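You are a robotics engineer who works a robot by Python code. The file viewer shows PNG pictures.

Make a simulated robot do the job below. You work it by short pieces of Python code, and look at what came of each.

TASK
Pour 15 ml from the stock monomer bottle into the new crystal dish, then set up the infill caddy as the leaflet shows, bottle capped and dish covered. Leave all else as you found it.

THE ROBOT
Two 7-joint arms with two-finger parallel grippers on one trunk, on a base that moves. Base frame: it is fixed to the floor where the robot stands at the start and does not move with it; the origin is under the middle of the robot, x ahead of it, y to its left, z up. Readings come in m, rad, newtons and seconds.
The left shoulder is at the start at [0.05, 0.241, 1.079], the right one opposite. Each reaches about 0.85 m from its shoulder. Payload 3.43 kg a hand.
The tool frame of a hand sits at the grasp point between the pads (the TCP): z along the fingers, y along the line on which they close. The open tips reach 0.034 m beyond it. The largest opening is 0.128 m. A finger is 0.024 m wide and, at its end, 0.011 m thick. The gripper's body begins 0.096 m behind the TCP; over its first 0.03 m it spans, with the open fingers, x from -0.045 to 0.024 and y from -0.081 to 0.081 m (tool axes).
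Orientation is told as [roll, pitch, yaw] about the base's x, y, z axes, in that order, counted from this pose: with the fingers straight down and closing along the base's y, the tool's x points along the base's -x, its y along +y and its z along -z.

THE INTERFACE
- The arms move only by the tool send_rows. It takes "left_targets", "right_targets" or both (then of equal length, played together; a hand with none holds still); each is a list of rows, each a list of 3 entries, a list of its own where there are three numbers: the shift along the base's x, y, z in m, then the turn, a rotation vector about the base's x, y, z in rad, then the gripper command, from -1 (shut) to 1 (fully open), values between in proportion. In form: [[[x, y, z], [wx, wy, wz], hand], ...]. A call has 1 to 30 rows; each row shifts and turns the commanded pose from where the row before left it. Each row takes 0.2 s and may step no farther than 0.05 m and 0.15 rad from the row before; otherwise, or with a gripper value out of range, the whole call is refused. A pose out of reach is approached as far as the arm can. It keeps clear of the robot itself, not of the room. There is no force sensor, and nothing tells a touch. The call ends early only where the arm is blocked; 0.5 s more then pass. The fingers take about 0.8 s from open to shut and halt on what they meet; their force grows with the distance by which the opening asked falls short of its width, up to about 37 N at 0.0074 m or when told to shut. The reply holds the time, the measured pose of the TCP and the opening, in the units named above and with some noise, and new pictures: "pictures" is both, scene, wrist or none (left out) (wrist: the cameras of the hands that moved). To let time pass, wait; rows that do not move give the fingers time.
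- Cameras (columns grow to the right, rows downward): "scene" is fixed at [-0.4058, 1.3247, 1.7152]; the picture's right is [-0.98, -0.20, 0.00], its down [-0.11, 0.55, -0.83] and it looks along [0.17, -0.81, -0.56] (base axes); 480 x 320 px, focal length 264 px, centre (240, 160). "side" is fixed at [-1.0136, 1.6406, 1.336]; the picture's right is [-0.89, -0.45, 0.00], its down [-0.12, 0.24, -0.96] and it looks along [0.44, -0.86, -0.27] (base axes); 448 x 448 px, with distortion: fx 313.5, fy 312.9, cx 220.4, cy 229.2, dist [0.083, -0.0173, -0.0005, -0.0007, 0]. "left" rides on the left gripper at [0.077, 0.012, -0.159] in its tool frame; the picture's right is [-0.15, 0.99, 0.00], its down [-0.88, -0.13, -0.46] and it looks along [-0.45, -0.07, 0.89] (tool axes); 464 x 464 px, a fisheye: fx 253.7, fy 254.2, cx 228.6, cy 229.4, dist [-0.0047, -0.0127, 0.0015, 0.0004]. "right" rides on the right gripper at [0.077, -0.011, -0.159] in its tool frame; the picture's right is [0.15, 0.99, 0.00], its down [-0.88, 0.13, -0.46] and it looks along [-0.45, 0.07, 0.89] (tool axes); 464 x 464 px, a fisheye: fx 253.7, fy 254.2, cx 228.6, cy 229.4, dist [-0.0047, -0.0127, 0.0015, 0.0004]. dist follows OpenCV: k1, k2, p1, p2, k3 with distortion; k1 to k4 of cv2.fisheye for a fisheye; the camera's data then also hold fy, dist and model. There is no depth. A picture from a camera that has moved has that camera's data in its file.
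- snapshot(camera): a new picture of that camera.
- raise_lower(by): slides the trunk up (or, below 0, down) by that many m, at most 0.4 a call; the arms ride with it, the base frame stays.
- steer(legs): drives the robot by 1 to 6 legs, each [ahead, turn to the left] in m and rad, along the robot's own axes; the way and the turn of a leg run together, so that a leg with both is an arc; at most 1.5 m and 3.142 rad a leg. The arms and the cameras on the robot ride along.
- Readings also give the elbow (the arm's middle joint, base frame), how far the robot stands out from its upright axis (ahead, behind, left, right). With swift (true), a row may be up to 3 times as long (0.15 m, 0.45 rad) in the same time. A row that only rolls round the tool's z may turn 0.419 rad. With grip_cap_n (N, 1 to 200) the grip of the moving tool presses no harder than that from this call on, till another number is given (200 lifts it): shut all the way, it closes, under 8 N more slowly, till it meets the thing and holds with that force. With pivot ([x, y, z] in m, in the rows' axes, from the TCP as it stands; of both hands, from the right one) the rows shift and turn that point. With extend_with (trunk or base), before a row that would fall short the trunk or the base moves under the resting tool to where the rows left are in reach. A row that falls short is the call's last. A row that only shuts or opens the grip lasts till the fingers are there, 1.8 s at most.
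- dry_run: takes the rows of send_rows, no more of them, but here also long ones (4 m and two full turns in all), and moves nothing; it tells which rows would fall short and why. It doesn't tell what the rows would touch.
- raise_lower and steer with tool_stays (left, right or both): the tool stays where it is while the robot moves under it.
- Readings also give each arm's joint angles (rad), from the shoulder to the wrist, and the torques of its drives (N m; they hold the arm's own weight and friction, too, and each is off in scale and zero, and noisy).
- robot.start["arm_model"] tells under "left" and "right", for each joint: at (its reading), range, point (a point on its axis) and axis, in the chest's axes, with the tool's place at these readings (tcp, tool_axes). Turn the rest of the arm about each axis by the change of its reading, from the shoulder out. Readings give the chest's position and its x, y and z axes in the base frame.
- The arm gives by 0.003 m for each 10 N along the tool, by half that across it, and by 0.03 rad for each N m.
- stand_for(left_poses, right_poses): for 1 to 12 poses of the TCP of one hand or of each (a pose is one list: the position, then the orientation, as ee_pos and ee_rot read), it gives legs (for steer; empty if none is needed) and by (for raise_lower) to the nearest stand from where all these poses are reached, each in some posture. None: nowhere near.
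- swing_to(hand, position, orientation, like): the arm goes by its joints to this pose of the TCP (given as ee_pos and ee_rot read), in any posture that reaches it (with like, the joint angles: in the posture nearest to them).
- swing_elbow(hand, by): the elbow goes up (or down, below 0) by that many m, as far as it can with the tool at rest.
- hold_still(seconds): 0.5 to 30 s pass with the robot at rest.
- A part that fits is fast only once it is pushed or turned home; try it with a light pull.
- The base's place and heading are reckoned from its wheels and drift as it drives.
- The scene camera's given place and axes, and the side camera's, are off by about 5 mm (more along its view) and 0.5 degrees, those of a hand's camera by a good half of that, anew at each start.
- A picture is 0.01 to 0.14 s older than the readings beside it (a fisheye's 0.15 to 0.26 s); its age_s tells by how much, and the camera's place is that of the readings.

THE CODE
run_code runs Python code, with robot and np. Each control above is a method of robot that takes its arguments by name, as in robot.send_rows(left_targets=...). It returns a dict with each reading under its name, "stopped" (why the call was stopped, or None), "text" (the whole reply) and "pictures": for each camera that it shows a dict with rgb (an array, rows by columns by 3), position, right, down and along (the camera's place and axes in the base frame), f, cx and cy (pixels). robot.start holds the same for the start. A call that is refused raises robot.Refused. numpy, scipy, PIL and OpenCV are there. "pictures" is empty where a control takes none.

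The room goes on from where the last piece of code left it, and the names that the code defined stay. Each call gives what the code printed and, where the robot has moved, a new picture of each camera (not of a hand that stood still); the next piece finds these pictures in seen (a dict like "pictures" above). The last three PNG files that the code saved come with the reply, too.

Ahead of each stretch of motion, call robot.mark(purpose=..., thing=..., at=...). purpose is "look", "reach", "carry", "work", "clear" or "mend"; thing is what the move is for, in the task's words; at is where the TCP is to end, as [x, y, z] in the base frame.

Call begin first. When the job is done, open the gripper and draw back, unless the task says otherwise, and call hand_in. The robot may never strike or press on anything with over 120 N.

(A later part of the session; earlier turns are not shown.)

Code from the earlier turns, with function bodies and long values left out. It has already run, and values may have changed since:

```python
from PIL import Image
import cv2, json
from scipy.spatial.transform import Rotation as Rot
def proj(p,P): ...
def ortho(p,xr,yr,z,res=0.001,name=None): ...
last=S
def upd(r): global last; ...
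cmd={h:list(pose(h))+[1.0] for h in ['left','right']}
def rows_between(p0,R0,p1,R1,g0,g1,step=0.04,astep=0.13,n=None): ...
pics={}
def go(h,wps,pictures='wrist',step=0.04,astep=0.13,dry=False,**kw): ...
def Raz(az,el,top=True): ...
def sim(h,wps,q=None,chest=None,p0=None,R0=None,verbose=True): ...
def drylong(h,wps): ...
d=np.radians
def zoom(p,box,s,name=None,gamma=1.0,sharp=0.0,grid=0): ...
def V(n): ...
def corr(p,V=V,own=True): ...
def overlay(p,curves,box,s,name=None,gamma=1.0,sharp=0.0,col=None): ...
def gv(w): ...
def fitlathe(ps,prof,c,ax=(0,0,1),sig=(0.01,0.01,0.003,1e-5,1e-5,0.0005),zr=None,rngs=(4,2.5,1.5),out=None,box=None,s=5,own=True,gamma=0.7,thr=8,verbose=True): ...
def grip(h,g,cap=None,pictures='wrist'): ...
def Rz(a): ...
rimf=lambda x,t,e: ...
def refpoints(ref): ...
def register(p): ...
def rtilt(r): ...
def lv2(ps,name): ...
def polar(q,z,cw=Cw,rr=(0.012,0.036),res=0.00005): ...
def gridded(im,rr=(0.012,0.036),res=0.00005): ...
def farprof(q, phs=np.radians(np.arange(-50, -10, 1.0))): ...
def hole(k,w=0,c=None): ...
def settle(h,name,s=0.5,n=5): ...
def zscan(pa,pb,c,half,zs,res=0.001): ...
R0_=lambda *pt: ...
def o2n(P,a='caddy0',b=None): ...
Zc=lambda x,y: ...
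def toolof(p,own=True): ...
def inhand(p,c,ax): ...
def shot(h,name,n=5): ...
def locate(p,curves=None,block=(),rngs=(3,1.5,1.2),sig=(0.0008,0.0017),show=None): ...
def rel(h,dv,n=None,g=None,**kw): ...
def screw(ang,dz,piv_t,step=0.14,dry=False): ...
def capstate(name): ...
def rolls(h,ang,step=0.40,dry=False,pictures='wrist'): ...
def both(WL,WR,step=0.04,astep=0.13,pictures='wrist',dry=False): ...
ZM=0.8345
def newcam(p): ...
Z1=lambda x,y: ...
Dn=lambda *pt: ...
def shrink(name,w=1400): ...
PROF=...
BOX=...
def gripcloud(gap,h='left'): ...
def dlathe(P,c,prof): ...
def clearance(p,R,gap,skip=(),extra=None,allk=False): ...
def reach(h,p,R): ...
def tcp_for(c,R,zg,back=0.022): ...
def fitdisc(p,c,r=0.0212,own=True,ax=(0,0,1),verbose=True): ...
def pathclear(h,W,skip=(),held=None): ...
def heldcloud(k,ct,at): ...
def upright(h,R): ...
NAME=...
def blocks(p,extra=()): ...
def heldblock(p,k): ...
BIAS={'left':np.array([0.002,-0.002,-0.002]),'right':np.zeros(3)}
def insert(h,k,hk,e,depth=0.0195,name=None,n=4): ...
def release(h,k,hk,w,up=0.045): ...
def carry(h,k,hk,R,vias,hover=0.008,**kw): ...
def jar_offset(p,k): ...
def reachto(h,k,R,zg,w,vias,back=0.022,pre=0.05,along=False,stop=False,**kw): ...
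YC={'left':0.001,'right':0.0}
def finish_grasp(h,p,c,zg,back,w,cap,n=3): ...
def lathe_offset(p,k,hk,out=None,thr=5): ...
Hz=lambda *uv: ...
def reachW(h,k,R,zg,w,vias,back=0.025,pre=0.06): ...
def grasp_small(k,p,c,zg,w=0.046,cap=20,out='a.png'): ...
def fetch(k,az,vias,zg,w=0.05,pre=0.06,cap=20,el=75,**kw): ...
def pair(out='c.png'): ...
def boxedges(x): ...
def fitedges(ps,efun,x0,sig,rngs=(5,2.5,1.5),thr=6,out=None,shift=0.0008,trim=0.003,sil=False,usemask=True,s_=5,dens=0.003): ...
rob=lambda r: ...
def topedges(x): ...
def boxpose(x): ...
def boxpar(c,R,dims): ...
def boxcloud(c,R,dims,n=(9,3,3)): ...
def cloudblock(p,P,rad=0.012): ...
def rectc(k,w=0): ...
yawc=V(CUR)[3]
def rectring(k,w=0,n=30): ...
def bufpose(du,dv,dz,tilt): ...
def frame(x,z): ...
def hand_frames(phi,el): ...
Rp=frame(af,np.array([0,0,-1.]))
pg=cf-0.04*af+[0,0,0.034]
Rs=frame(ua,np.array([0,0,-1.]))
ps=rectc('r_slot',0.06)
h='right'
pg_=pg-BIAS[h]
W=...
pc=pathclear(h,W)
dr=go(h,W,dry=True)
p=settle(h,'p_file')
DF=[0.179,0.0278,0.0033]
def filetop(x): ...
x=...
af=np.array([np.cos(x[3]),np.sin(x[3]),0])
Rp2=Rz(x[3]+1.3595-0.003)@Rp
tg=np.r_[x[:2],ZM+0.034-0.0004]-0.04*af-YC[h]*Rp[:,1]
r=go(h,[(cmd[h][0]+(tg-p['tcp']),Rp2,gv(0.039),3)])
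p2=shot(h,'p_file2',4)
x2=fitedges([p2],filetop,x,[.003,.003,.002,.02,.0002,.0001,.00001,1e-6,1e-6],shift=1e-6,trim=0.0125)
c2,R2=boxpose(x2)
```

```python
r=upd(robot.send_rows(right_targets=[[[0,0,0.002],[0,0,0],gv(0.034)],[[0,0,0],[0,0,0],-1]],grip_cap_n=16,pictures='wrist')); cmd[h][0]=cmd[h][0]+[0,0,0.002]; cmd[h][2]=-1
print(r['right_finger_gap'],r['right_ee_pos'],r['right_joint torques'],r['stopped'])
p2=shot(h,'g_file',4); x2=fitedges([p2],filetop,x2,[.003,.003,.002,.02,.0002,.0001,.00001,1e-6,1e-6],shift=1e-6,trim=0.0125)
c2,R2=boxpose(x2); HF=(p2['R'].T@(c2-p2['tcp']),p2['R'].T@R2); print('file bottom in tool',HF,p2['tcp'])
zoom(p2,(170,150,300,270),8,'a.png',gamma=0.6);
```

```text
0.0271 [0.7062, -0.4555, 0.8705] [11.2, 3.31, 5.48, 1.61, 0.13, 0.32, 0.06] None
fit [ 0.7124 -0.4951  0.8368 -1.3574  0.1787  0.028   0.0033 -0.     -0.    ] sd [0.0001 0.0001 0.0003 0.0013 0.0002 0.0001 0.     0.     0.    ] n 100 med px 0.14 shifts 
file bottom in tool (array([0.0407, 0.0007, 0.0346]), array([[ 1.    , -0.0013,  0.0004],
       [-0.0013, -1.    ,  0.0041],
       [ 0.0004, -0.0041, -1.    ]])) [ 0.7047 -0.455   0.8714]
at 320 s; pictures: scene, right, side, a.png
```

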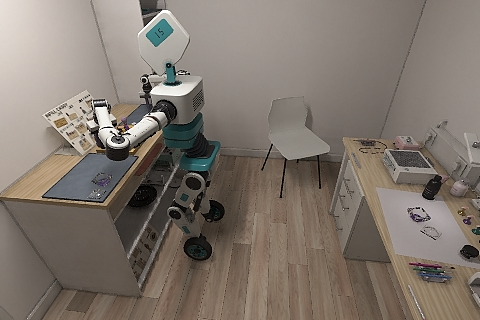

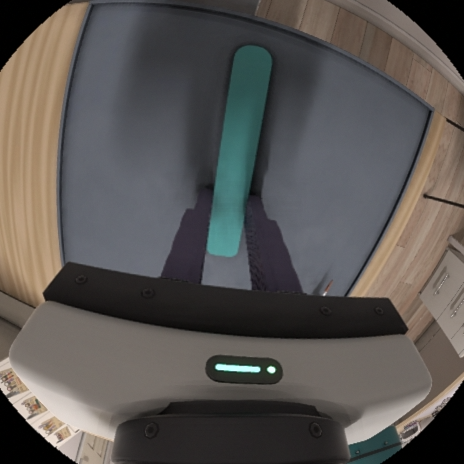

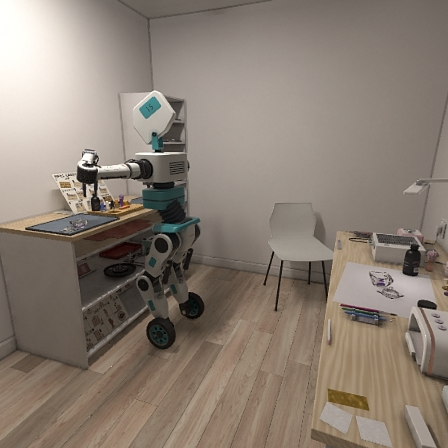

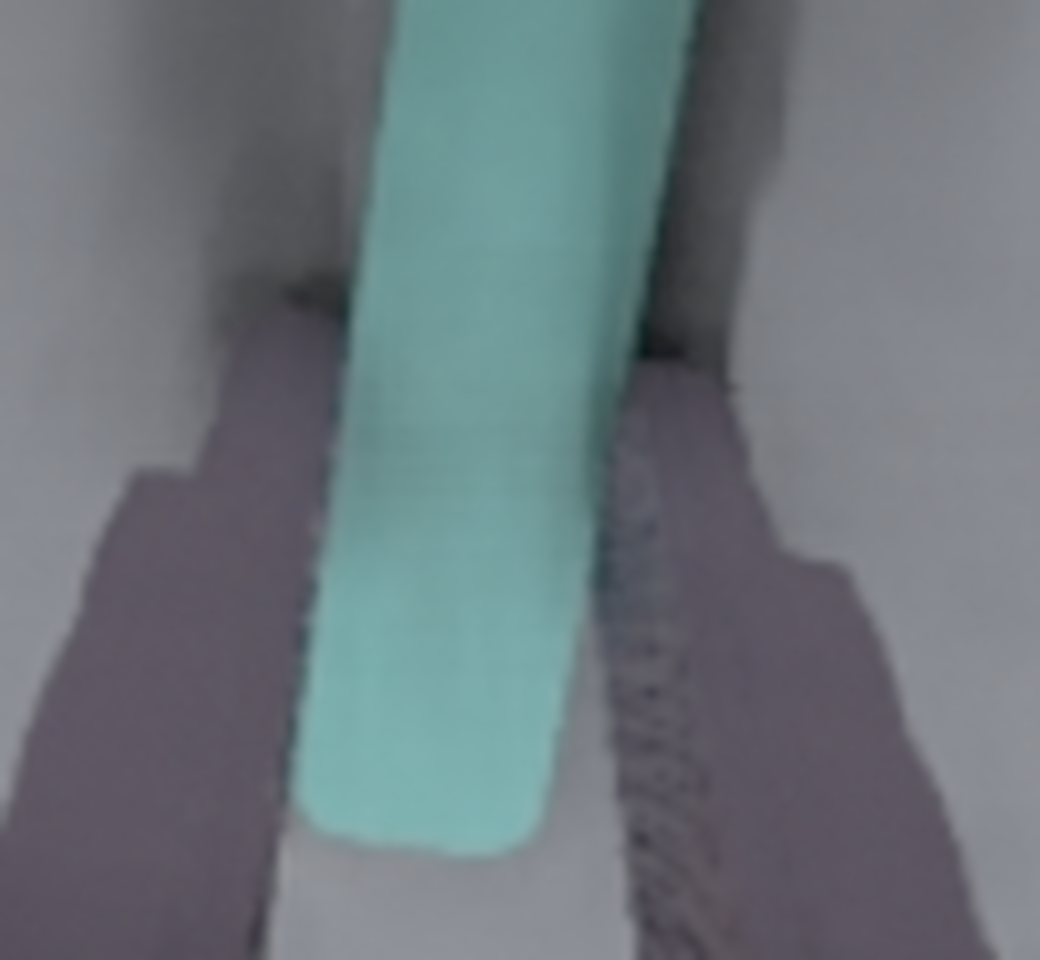

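```python
BOX.pop('file'); phi,el,C=-0.12,d(50),np.array([0.59,-0.04,0.965]); a,RR,RL=hand_frames(phi,el)
HFc=HF[0]+HF[1][:,2]*0.00165   # file centre in right tool
pR=C-RR@HFc
robot.mark(purpose='carry',thing=NAME['file'],at=pR.tolist())
go(h,[(cmd[h][0]+[0,0,0.012],None,None,1),(cmd[h][0]+[-0.003,0.008,0.045],None,None,1)])
p2=shot(h,'l_file',4); xp=boxpar(p2['tcp']+p2['R']@HF[0],p2['R']@HF[1],[0.1787,0.028,0.0033]); x2=fitedges([p2],filetop,xp,[.001,.001,.003,.02,.00005,.00005,.00001,0.05,0.02],shift=1e-6,trim=0.0125,out='a.png',s_=3)
c2,R2=boxpose(x2); print((p2['R'].T@(c2-p2['tcp']),p2['R'].T@R2))
```

```text
right at [ 0.7043 -0.4464  0.9172] err [2.5 0.3 0.6] rot err [-0.     0.006  0.006] gap 0.0271 q [1.333, 1.091, -1.262, 1.326, 1.44, -1.642, -1.541] t 320.5
fit [ 0.7116 -0.487   0.8809 -1.3547  0.1787  0.028   0.0033 -0.0075  0.0048] sd [0.0001 0.0003 0.0004 0.0014 0.     0.     0.     0.0104 0.0189] n 88 med px 0.13 shifts 
(array([0.0405, 0.0007, 0.0342]), array([[ 1.    , -0.0019, -0.0072],
       [-0.0019, -1.    , -0.0004],
       [-0.0072,  0.0004, -1.    ]]))
at 320 s; pictures: scene, right, side, a.png
```

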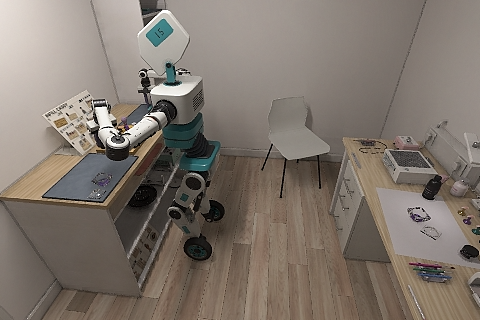

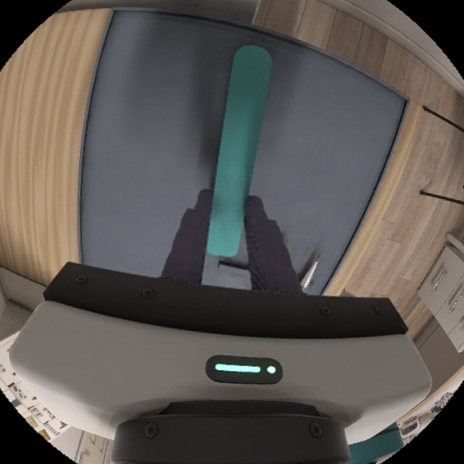

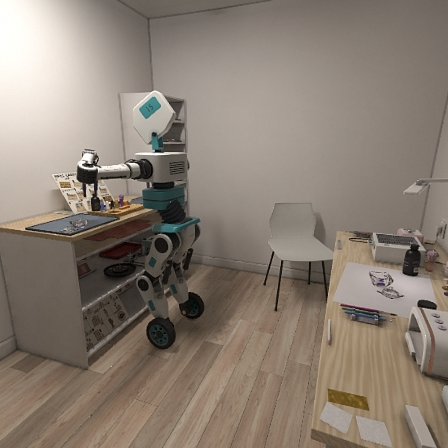

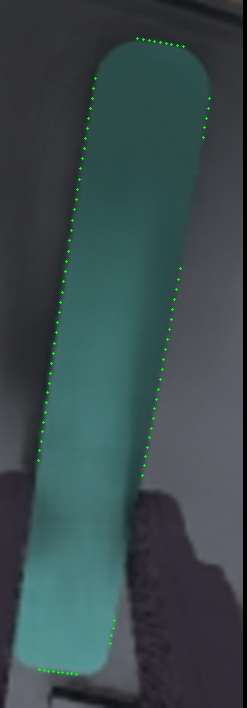

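```python
HF=(p2['R'].T@(c2-p2['tcp']),p2['R'].T@R2); DF=[0.1787,0.028,0.0033]; HFc=HF[0]+HF[1][:,2]*0.00165
pR=C-RR@HFc-BIAS['right']; pL=C-(0.014-0.0115+0.034)*RL[:,2]-YC['left']*RL[:,1]-BIAS['left']
def slerp(R0,R1,s): return Rot.from_rotvec(s*Rot.from_matrix(R1@R0.T).as_rotvec()).as_matrix()@R0
R0=cmd['right'][1]; L0=cmd['left'][1]
WR=[((0.675,-0.38,0.965),slerp(R0,RR,0.15),None,2),((0.60,-0.24,0.995),slerp(R0,RR,0.55),None,5),((0.56,-0.12,0.998),slerp(R0,RR,0.9),None,4),(pR,RR,None,3)]
WL=[((0.56,0.22,1.05),slerp(L0,RL,0.35),gv(0.036),4),((0.585,0.10,1.05),slerp(L0,RL,0.85),gv(0.028),6),(pL-0.06*RL[:,2],RL,gv(0.024),4),(pL-0.023*RL[:,2],RL,None,2)]
hcF=boxcloud(*HF,DF,(19,3,1))
print(pathclear('right',WR,held=hcF),pathclear('left',WL),both(WL,WR,dry=True))
from scipy.spatial import cKDTree
def handgap(pl,Rl,gl,pr,Rr,gr):
    A=np.vstack(gripcloud(gl))@Rl.T+pl; B=np.vstack(gripcloud(gr))@Rr.T+pr; return cKDTree(A).query(B)[0].min()
print(handgap(pL,RL,0.024,pR,RR,0.04),handgap(pL-0.06*RL[:,2],RL,0.024,pR,RR,0.028))
```

```text
[(33, 'rest'), (74, 'rest'), (51, 'duster'), (38, 'purple')] [(133, 'dish'), (103, 'blue'), (85, 'black'), (74, 'gold')] every row is in reach
0.016381492368160448 0.03349158390215758
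at 320 s; pictures: scene, side
```

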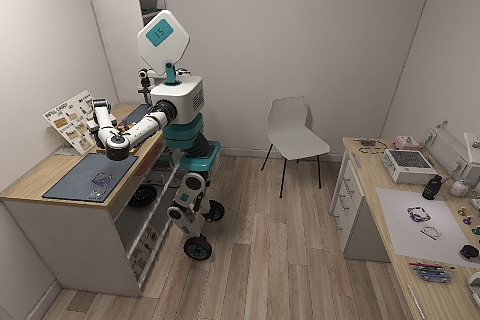

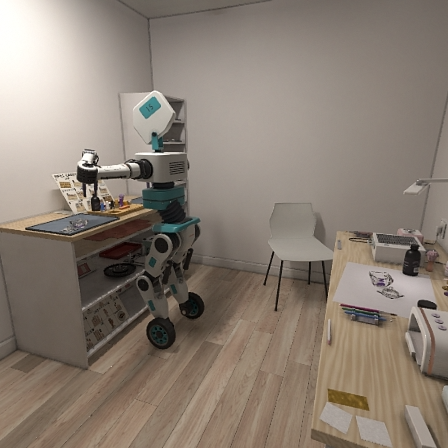

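```python
robot.mark(purpose='carry',thing=NAME['file'],at=pR.tolist())
r=both(WL,WR); upd(robot.hold_still(seconds=0.5)); pl=shot('left','hoL'); pr=shot('right','hoR')
cF=pr['tcp']+pr['R']@HF[0]; RF=pr['R']@HF[1]
def boxwire(c,R,dims,n=40):
    return np.vstack([e[0]+np.linspace(0,1,max(int(np.linalg.norm(e[1]-e[0])/0.003),2))[:,None]*(e[1]-e[0]) for e in boxedges(boxpar(c,R,dims))])
overlay(pl,[boxwire(cF,RF,DF)],(150,60,310,290),5,'a.png',gamma=0.8)
F,_=gripcloud(pl['gap']); Ft=F[F[:,2]>0.033]
overlay(pr,[boxwire(cF,RF,DF),Ft@pl['R'].T+pl['tcp']],(140,30,400,290),4,'b.png',gamma=0.8)
print('file centre in left tool',pl['R'].T@(cF+RF[:,2]*0.00165-pl['tcp']),pl['R'].T@RF)
```

```text
left at [0.5958 0.0077 1.0052] err [1.7 0.2 0.1] gap 0.0243 q [1.232, 0.693, -1.176, 1.88, -1.255, 1.1, 0.901] t 324.4
right at [ 0.5474 -0.0557  0.9917] err [ 1.2 -1.8  0.1] gap 0.0271 q [1.241, 1.0, -1.185, 2.297, 1.632, -1.077, -1.759] t 324.4
file centre in left tool [-0.001   0.0002  0.0634] [[ 0.9999 -0.0084 -0.0119]
 [ 0.0119 -0.0001  0.9999]
 [-0.0084 -1.     -0.    ]]
at 325 s; pictures: scene, right, left, side, a.png, b.png
```

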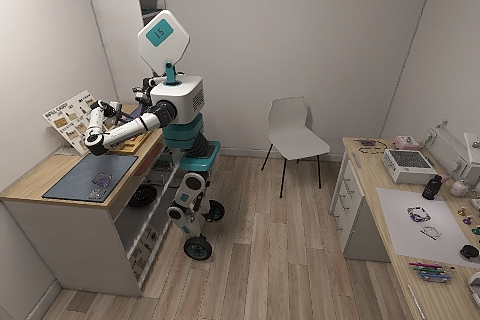

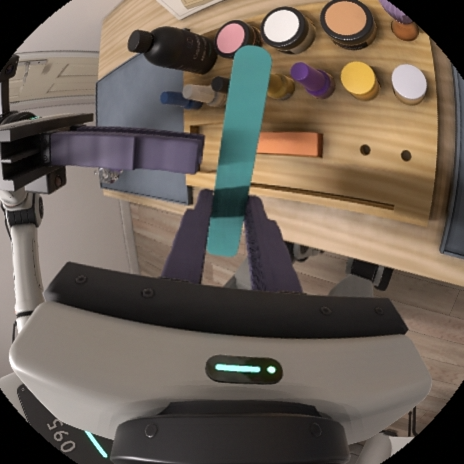

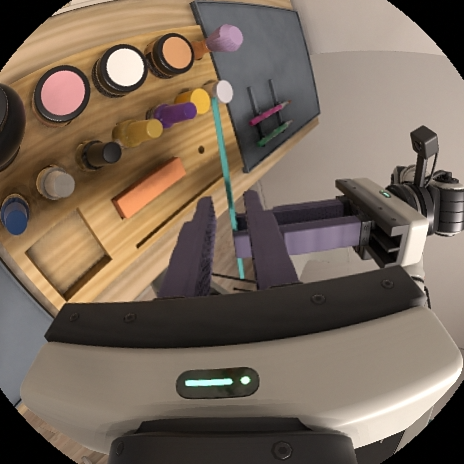

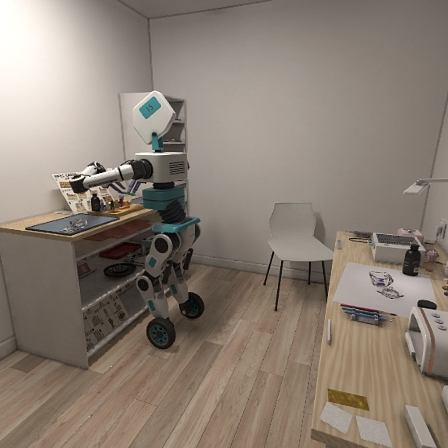

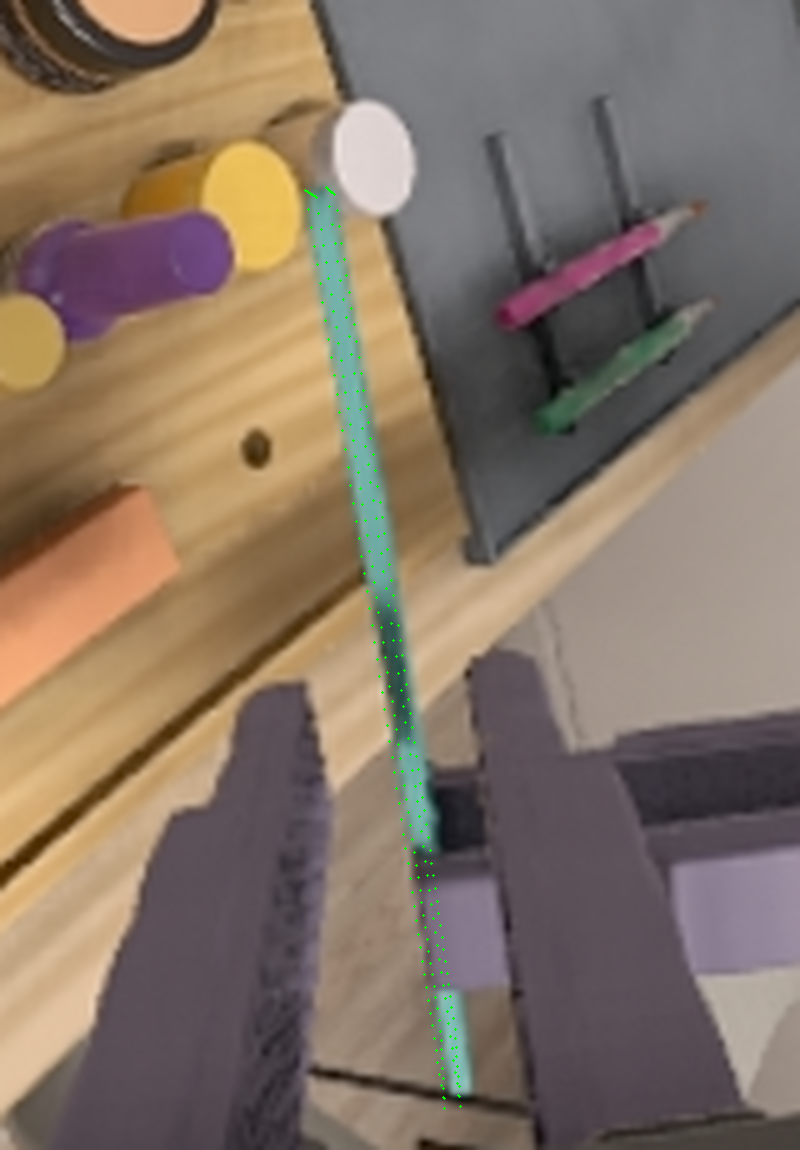

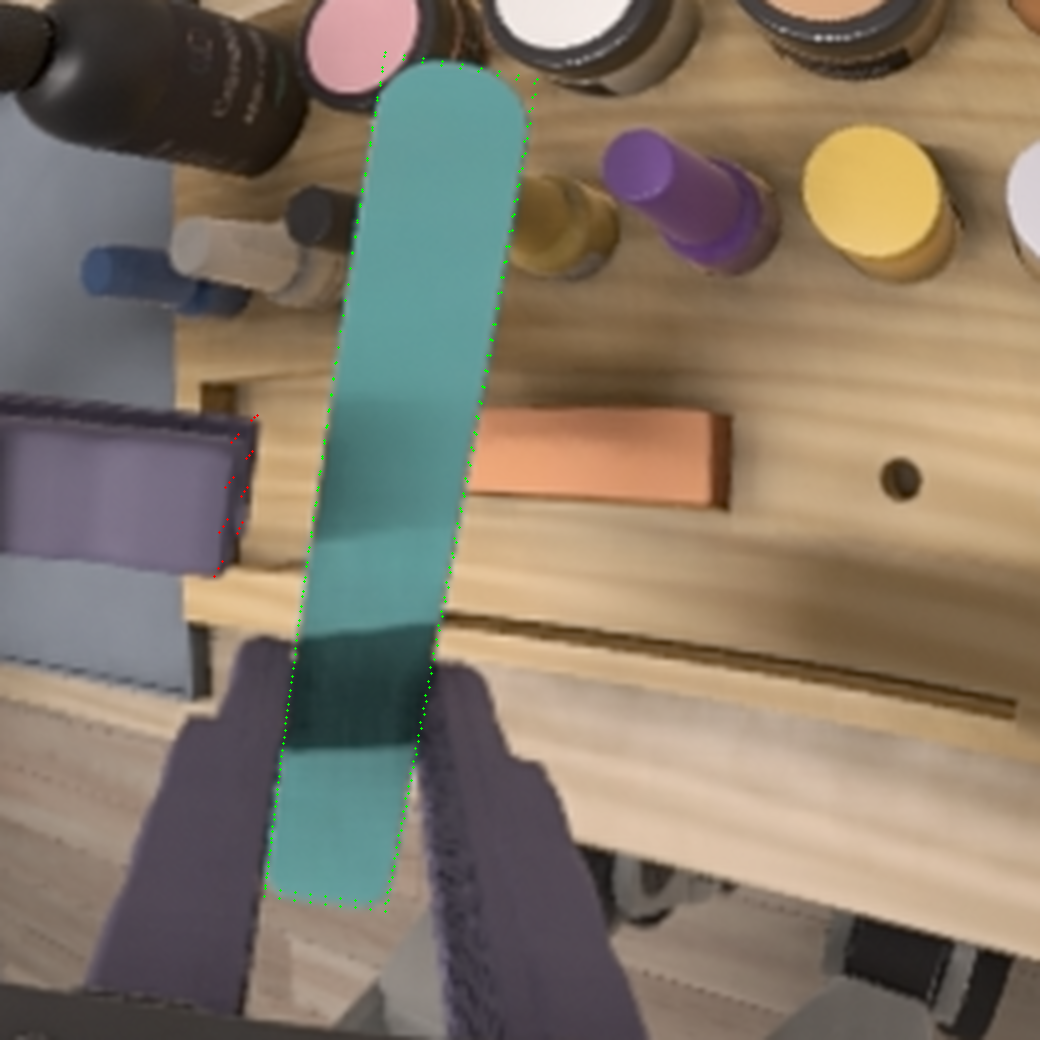

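```python
tgt=cmd['left'][0]+RL@np.array([-0.0005,0.0004,0.0268])
robot.mark(purpose='reach',thing=NAME['file'],at=tgt.tolist())
go('left',[(tgt,None,gv(0.016),3)])
pl=shot('left','hoL2',4); zoom(pl,(170,80,300,290),5,'a.png',gamma=0.8); pr=shot('right','hoR2',4); zoom(pr,(150,110,290,220),6,'b.png',gamma=0.8)
print('file centre in left tool',pl['R'].T@(pr['tcp']+pr['R']@HFc-pl['tcp']))
```

```text
left at [ 0.5937 -0.0135  0.9862] err [ 2.6 -0.4 -2. ] rot err [0.003 0.007 0.006] gap 0.0159 q [1.213, 0.644, -1.213, 1.878, -1.318, 1.051, 0.937] t 325.9
file centre in left tool [-0.0004  0.0014  0.0357]
at 326 s; pictures: scene, left, side, a.png, b.png
```

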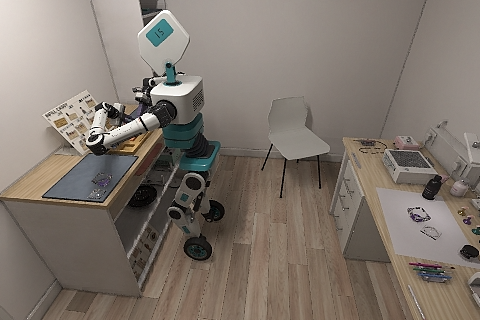

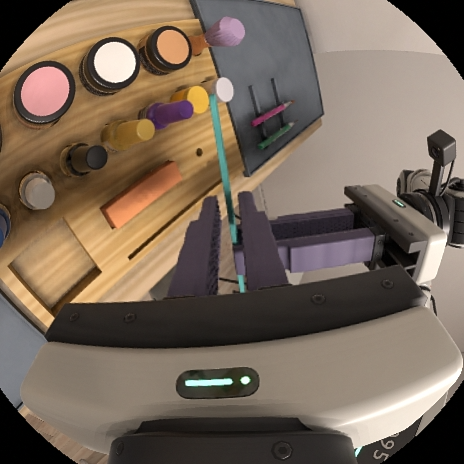

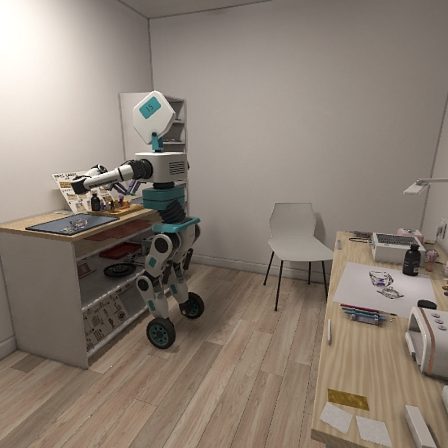

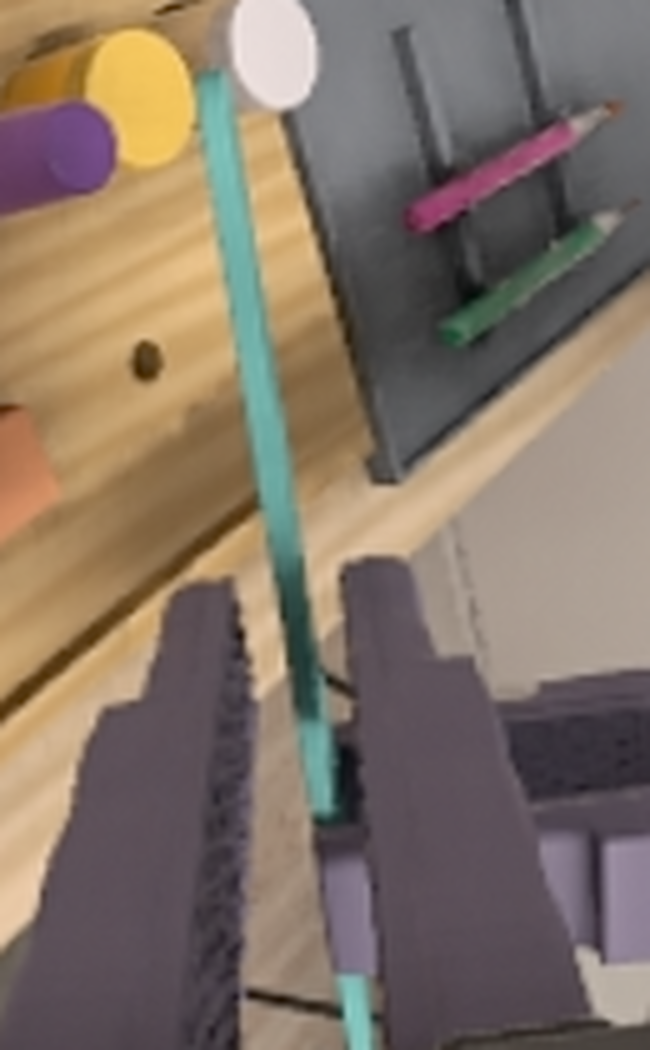

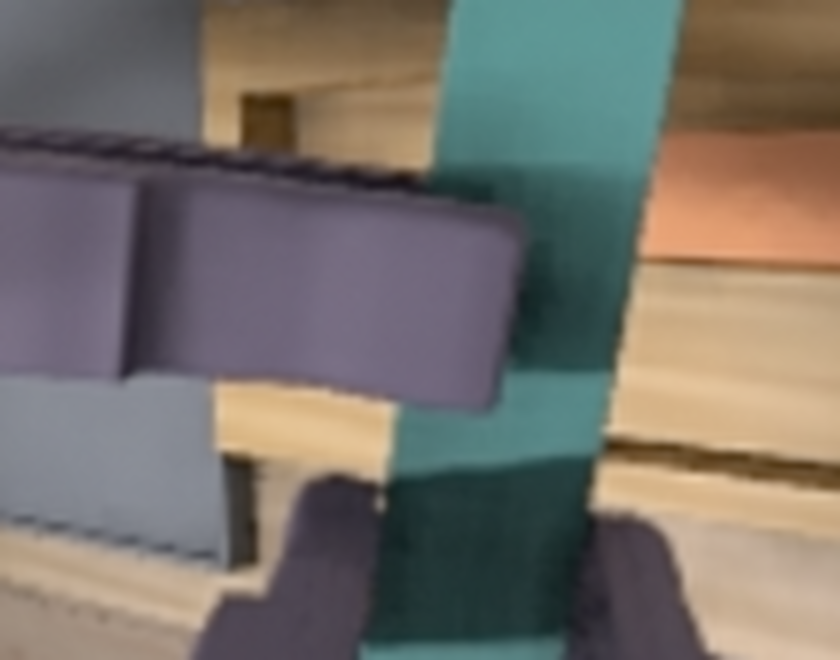

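```python
r=grip('left',-1,25); assert 0.001<r['left_finger_gap']<0.006
robot.mark(purpose='clear',thing=NAME['file'],at=(cmd['right'][0]-0.03*RR[:,2]).tolist())
go('right',[(None,None,gv(0.042),1),(None,None,None,1),(cmd['right'][0]-0.02*RR[:,2]-0.003*RR[:,0],None,None,1)])
upd(robot.hold_still(seconds=0.5)); pl=shot('left','hoL3',6); pr=shot('right','hoR3',6)
zoom(pl,(170,80,300,290),5,'a.png',gamma=0.8); zoom(pr,(150,40,300,260),5,'b.png',gamma=0.8); print(last['left_finger_gap'])
```

```text
left grip 0.0031 None [0.5937, -0.0134, 0.9862] t 327.4
right at [ 0.543  -0.0673  1.0029] err [ 1.3 -1.  -4. ] rot err [ 0.001 -0.001  0.003] gap 0.0423 q [1.262, 1.047, -1.147, 2.314, 1.7, -1.101, -1.782] t 328.9
0.0031
at 329 s; pictures: scene, right, left, side, a.png, b.png
```

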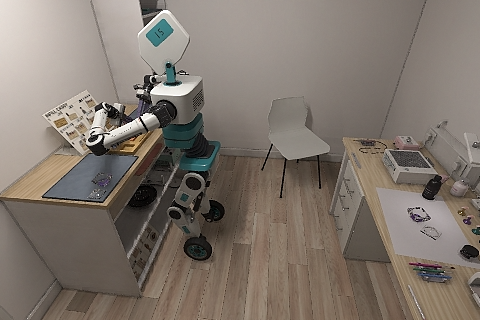

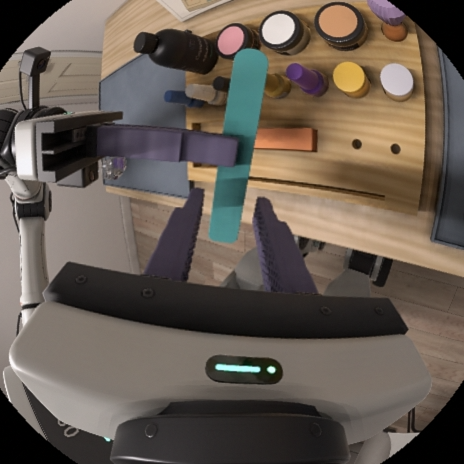

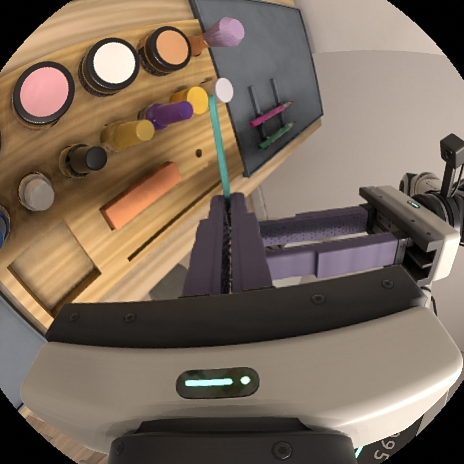

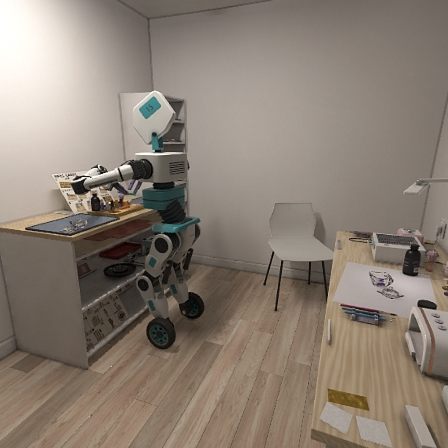

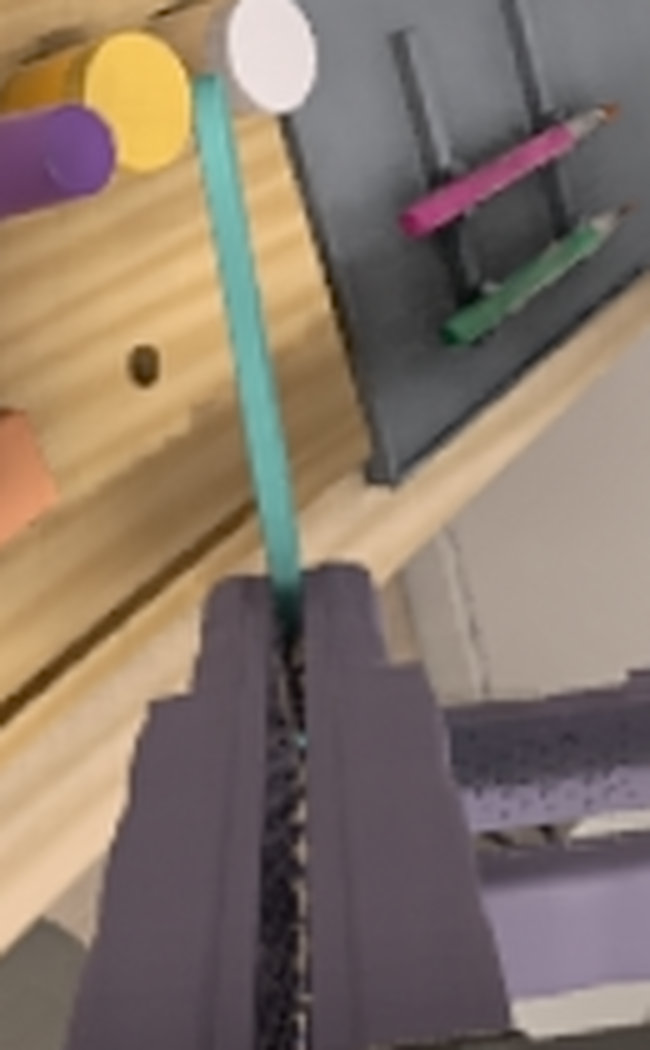

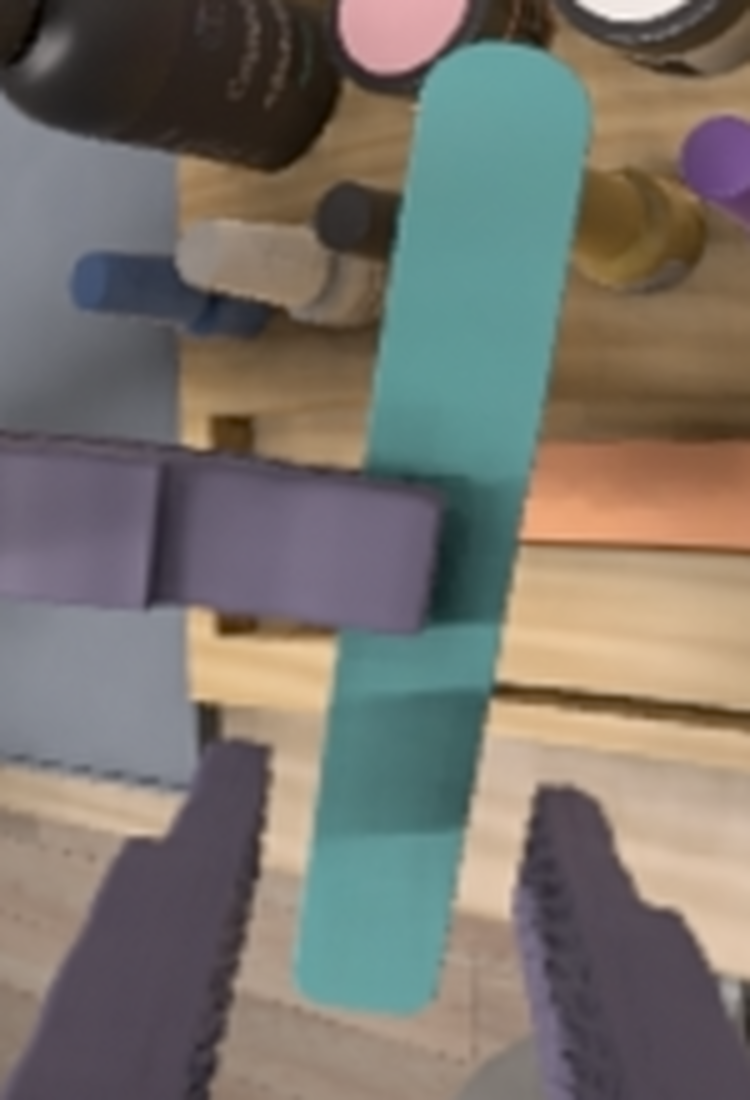

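```python
def blk(p,P,rad): 
    q=corr(p); return [(np.clip(proj(q,x),-2000,2000),rad*254/np.linalg.norm(x-q['position'])+3) for x in P]
def handcloud(p): return np.vstack(gripcloud(p['gap']))@p['R'].T+p['tcp']
cF=pl['tcp']+pl['R']@[0,0.001,0.0357]; PF=[cF+pl['R'][:,0]*s for s in np.linspace(-0.09,0.09,19)]
bufc=lambda p:blk(p,boxcloud(rectc('r_buf',0.004),Rz(yawc+np.pi/2),[0.08,0.01,0.001]),0.012)
tl,Rl=locate(pl,block=blocks(pl,blk(pl,PF,0.006)+blk(pl,handcloud(pr),0.006)+bufc(pl)))
tr,Rr=locate(pr,block=blocks(pr,blk(pr,PF,0.016)+blk(pr,handcloud(pl),0.004)+bufc(pr)))
# file as a function of its pose in the left tool: (x,y,z of centre, rotvec)
def fileinleft(y): 
    Rm=Rot.from_rotvec(y[3:6]).as_matrix()@np.array([[1,0,0],[0,0,1],[0,-1,0.]]); return np.array(y[:3]),Rm
def fileedges(c,R,T=0.0033):
    x=boxpar(c-R[:,2]*T/2,R,[0.1787,0.028,T]); return x
def ef(y):
    c,Rm=fileinleft(y); return filetop(fileedges(tl+Rl@c,Rl@Rm))
m0=pr['mask'].copy()
for uv,rad in blk(pr,handcloud(pl),0.002): cv2.circle(pr['mask'],(int(uv[0]),int(uv[1])),int(rad),0,-1)
yF=fitedges([pr],ef,[0,0.001,0.0357,0,0,0],[.003,.0005,.003,0.005,0.05,0.005],shift=1e-6,trim=0.0125,out='b.png',s_=4); pr['mask']=m0
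c,Rm=fileinleft(yF); overlay(pl,[boxwire(tl+Rl@(c-Rm[:,2]*0.00165),Rl@Rm,DF)],(195,85,255,215),9,'a.png',gamma=0.8);
```

```text
{'hoL3': (94, 0.09)}
pic corr [-0.5  0.5  0.6  0.7 -1.4 -2.7] sd [0.4 0.4 0.2 1.1 1.3 1.1] true-cmd [ 2.7 -1.2 -2.2] [0.    0.006 0.007]
{'hoR3': (80, 0.2)}
pic corr [-0.1 -0.7 -1.3  0.3  0.7 -1.7] sd [0.5 0.4 0.4 1.2 1.3 1.2] true-cmd [ 2.1 -2.2 -2.2] [ 0.001 -0.001  0.004]
fit [ 0.0001 -0.0007  0.0343  0.0005  0.006   0.0053] sd [0.0002 0.0003 0.     0.005  0.001  0.0045] n 122 med px 0.16 shifts
at 329 s; pictures: b.png, a.png
```

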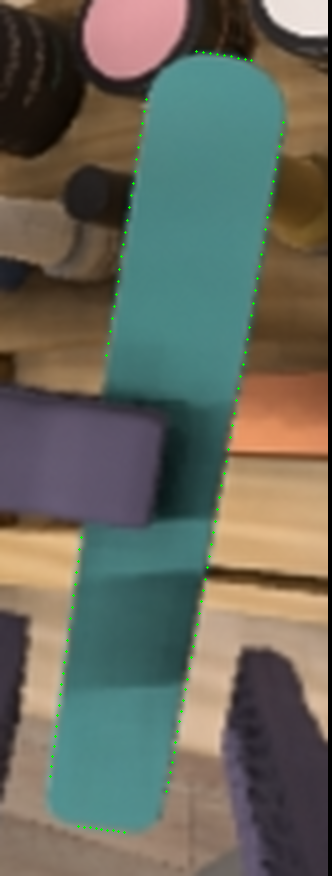

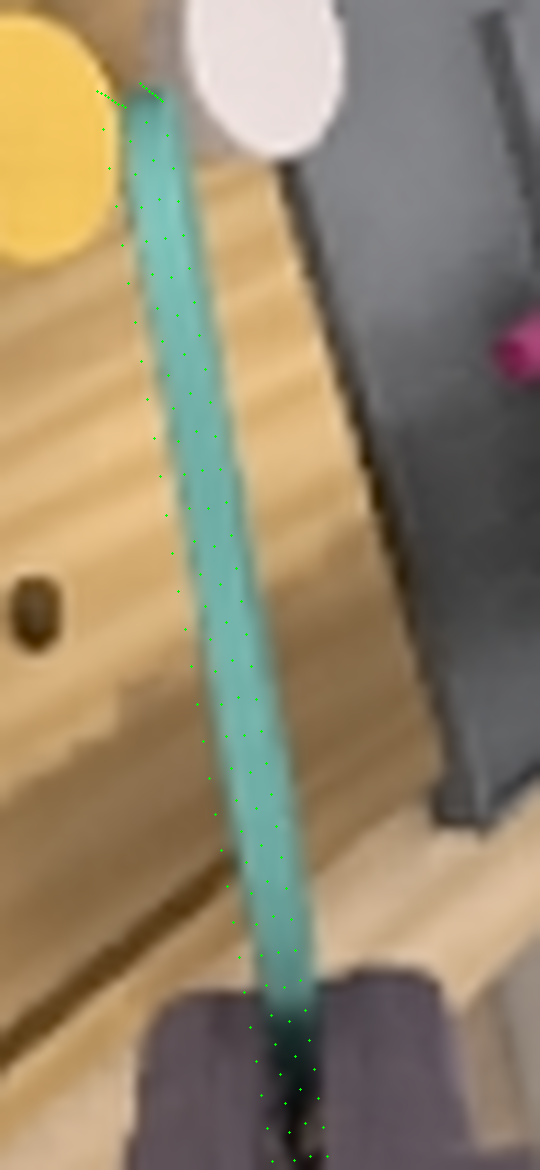

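```python
def ef2(y):
    c,Rm=fileinleft(y); E=boxedges(fileedges(tl+Rl@c,Rl@Rm,y[6])); out=[]
    for A,B,n1,n2 in E[:4]:
        dd=(B-A)/np.linalg.norm(B-A); out.append((A+dd*0.113,B-dd*0.012,n1,n2))
    return out
def ef3(y):  # the two silhouette edges
    E=ef2(y); q=corr(pl); nn=np.cross(E[0][1]-E[0][0],E[0][0]-q['position']); k=np.argsort([(e[0]-q['position'])@nn/np.linalg.norm(e[0]-q['position']) for e in E])
    u=(q['position']-E[0][0]); u/=np.linalg.norm(u); return [(E[i][0],E[i][1],u,-u) for i in (k[0],k[-1])]
y0=np.r_[yF[0],0.001,0.0348,0,yF[4],0,0.0033]
yG=fitedges([pl],ef3,y0,[1e-6,.001,1e-6,1e-6,1e-6,0.01,0.0005],shift=1e-6,trim=0.0,usemask=False,rngs=(2,1.5),out='a.png',s_=8,dens=0.002)
# brushes
def brushends(p,z): 
    im=ortho(corr(p),(0.55,0.66),(-0.44,-0.23),z,res=0.0002); return im
ims=[brushends(pics[k],0.850) for k in ('p_purple','g_purple','g_grey','g_buffer')]
Image.fromarray(np.vstack([np.hstack(ims[:2]),np.hstack(ims[2:])])).resize((1890,990),Image.LANCZOS).save('b.png')
```

```text
fit [ 0.0001  0.0011  0.0348 -0.      0.006  -0.003   0.0038] sd [0.     0.0002 0.     0.     0.     0.0033 0.0001] n 52 med px 0.22 shifts 
at 329 s; pictures: a.png, b.png
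```

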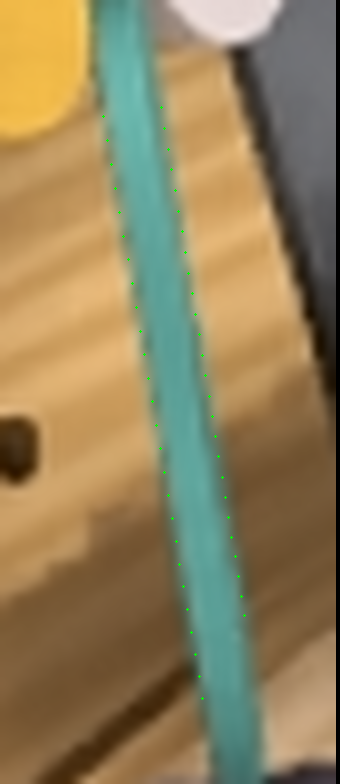

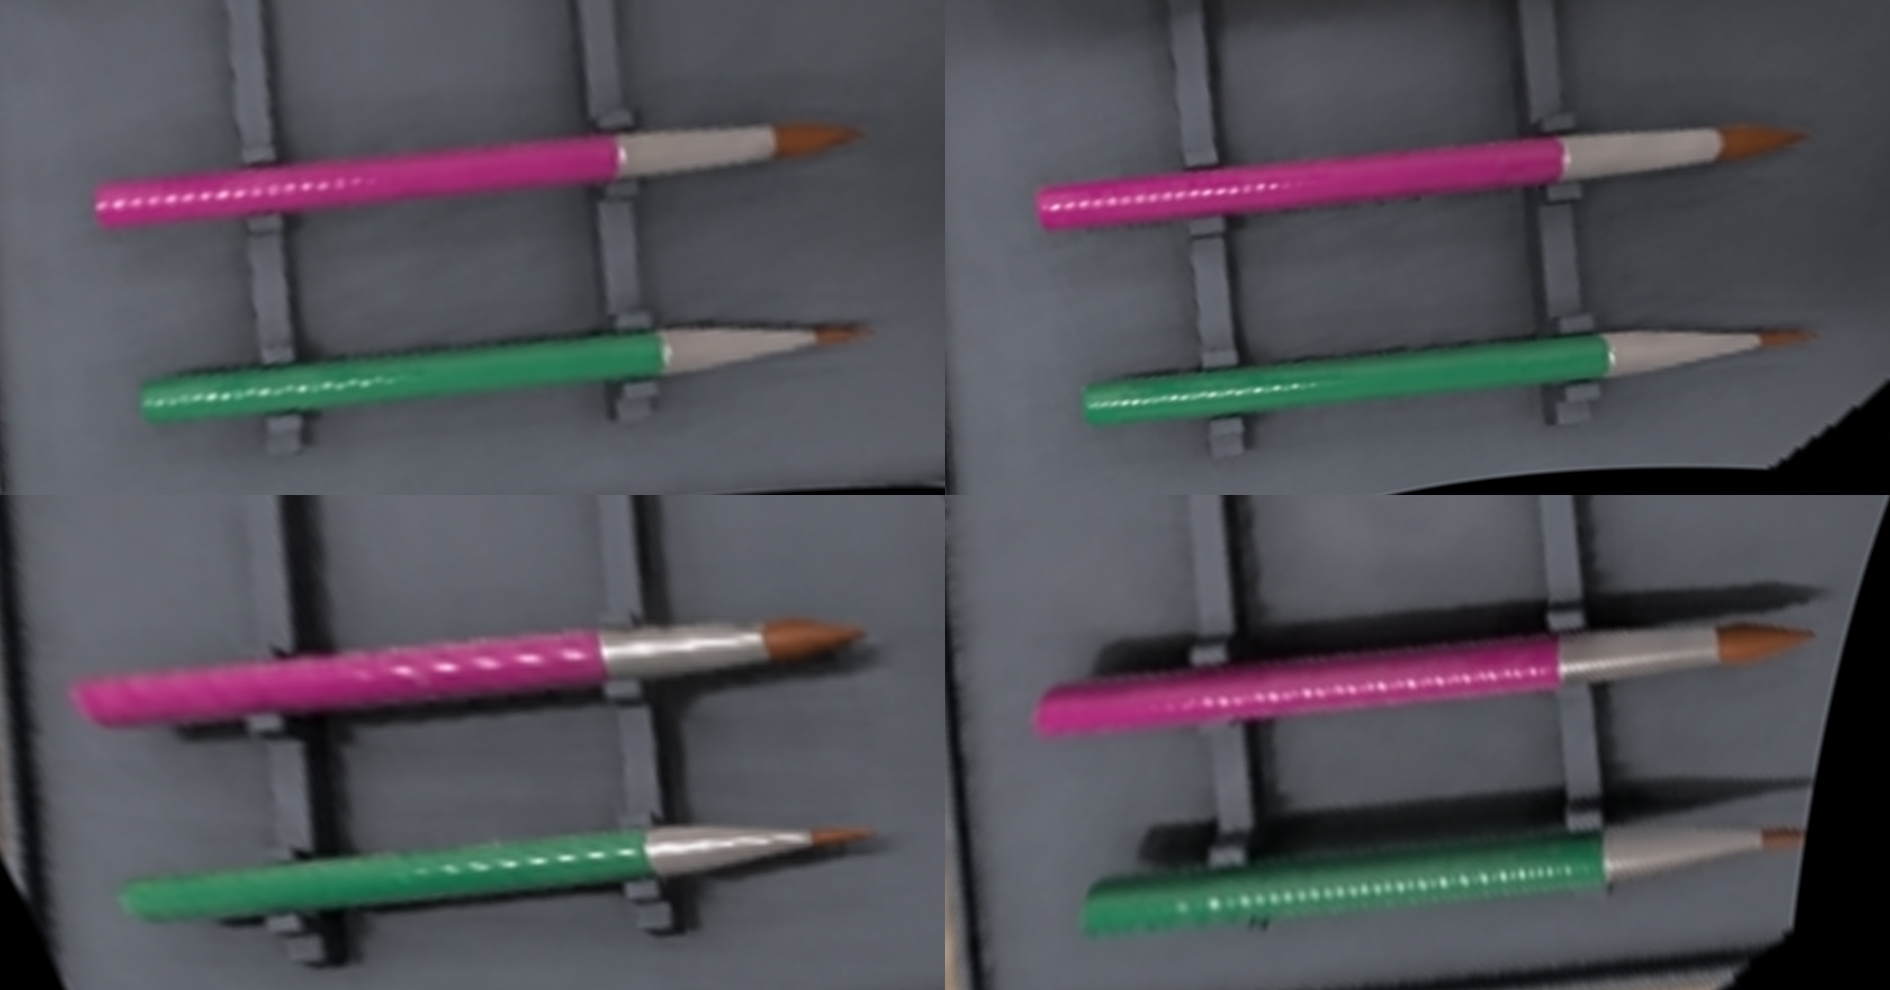

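```python
PROF['brush']=[(0,0),(0.0042,0),(0.0045,0.0003),(0.0045,0.115),(0,0.115)]
BR={}
for k,c0 in (('magenta',[0.6140,-0.2512,0.850]),('green',[0.5705,-0.2615,0.850])):
    BR[k]=fitlathe([pics[n] for n in ('p_purple','g_purple','g_grey','g_buffer','p_buffer','p_grey','h_grey')],PROF['brush'],c0,ax=[0.095,-1,0],sig=(0.002,0.002,0.002,0.02,0.02,0.0004),zr=[(0,0.11)],rngs=(3,2,1.5),out='a.png' if k=='magenta' else None)
shrink('a.png')
print([V('h_'+k) for k in ('b1','b2','s5','t1')])
Rb=Raz(yawc+np.pi/2,d(45),False)
def brushtcp(k,R,s=0.076,back=0.021):
    c,ax,_=BR[k]; return c+ax*s-back*R[:,2]
pb=brushtcp('magenta',Rb); F,B=gripcloud(0.022); print(pb,(F@Rb.T+pb)[:,2].min(),(B@Rb.T+pb)[:,2].min())
qq=sim('right',[(cmd['right'][0]-0.05*RR[:,2],RR),((0.58,-0.25,1.0),slerp(RR,Rb,0.55)),(pb+[0,0,0.04],Rb),(pb,Rb),(pb+[0,0,0.08],Rb)])
for az in (-0.4,0,0.4):
    Rq=Raz(az,d(45),True); pq=hole('b1',0.076)-0.021*Rq[:,2]; print(az,reach('right',pq,Rq)); sim('right',[((0.61,-0.25,1.0),slerp(Rb,Rq,0.5)),(pq+[0,0,0.02],Rq),(pq-[0,0,0.02],Rq)],q=qq)
```

```text
lathe c [ 0.6135 -0.2521  0.8507] ax [ 0.108 -0.994 -0.023] dr 0.19 sd mm [0.  0.1 0.1 0.7 1.7 0. ] n 566 med px 0.43
lathe c [ 0.57   -0.2621  0.8495] ax [ 0.102 -0.995 -0.021] dr 0.33 sd mm [0.  0.1 0.1 0.7 1.8 0. ] n 488 med px 0.46
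[array([ 0.0947, -0.0547,  0.0051]), array([ 0.1378, -0.0548,  0.0052]), array([0.0467, 0.0121, 0.0158]), array([0.0938, 0.0121, 0.0169])]
[ 0.6232 -0.3424  0.8639] 0.8313277482120398 0.885774970363404
[ 0.5378 -0.0982  1.0452] [ 1.32  1.15 -1.06  2.32  1.87 -1.17 -1.84] err 0.0 elbow [ 0.39 -0.51  1.14]
[ 0.58 -0.25  1.  ] [ 1.17  1.42 -1.1   1.93  2.18 -1.33 -1.8 ] err 0.0 elbow [ 0.32 -0.54  1.15]
[ 0.6232 -0.3424  0.9039] [ 1.03  1.3  -1.19  1.42  2.25 -1.43 -1.66] err 0.0 elbow [ 0.34 -0.53  1.12]
[ 0.6232 -0.3424  0.8639] [ 0.95  1.26 -1.2   1.37  2.24 -1.38 -1.73] err 0.0 elbow [ 0.35 -0.52  1.11]
[ 0.6232 -0.3424  0.9439] [ 1.07  1.32 -1.12  1.46  2.24 -1.5  -1.58] err 0.0 elbow [ 0.34 -0.53  1.13]
-0.4 (0.279, 0.18)
[ 0.61 -0.25  1.  ] [ 1.39  1.17 -1.14  2.13  1.58 -1.62 -1.23] err 0.0 elbow [ 0.39 -0.51  1.15]
[ 0.5964 -0.1119  0.9683] [ 1.76  0.36 -1.85  2.33  1.02 -1.88 -0.77] err 0.0 elbow [ 0.54 -0.32  1.22]
[ 0.5964 -0.1119  0.9283] [ 1.74  0.31 -1.99  2.31  0.94 -1.8  -0.68] err 0.0 elbow [ 0.54 -0.31  1.21]
0 (0.225, 0.11)
[ 0.61 -0.25  1.  ] [ 1.32  1.25 -1.09  2.14  1.62 -1.51 -1.49] err 0.0 elbow [ 0.37 -0.52  1.15]
[ 0.5953 -0.1176  0.9683] [ 1.48  0.68 -1.64  2.51  0.67 -1.78 -1.33] err 0.0083 elbow [ 0.5  -0.41  1.14]
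[ 0.5953 -0.1176  0.9283] [ 1.42  0.67 -1.77  2.5   0.52 -1.73 -1.29] err 0.0026 elbow [ 0.5  -0.41  1.13]
0.4 (0.21, 0.04)
[ 0.61 -0.25  1.  ] [ 1.25  1.31 -1.04  2.12  1.71 -1.4  -1.79] err 0.0 elbow [ 0.35 -0.53  1.15]
[ 0.5964 -0.1234  0.9683] [ 1.19  1.03 -1.34  2.51  0.66 -1.37 -1.95] err 0.0372 elbow [ 0.42 -0.49  1.11]
[ 0.5964 -0.1234  0.9283] [ 1.09  1.03 -1.43  2.51  0.48 -1.3  -1.93] err 0.0303 elbow [ 0.41 -0.49  1.09]
at 329 s; pictures: a.png
```

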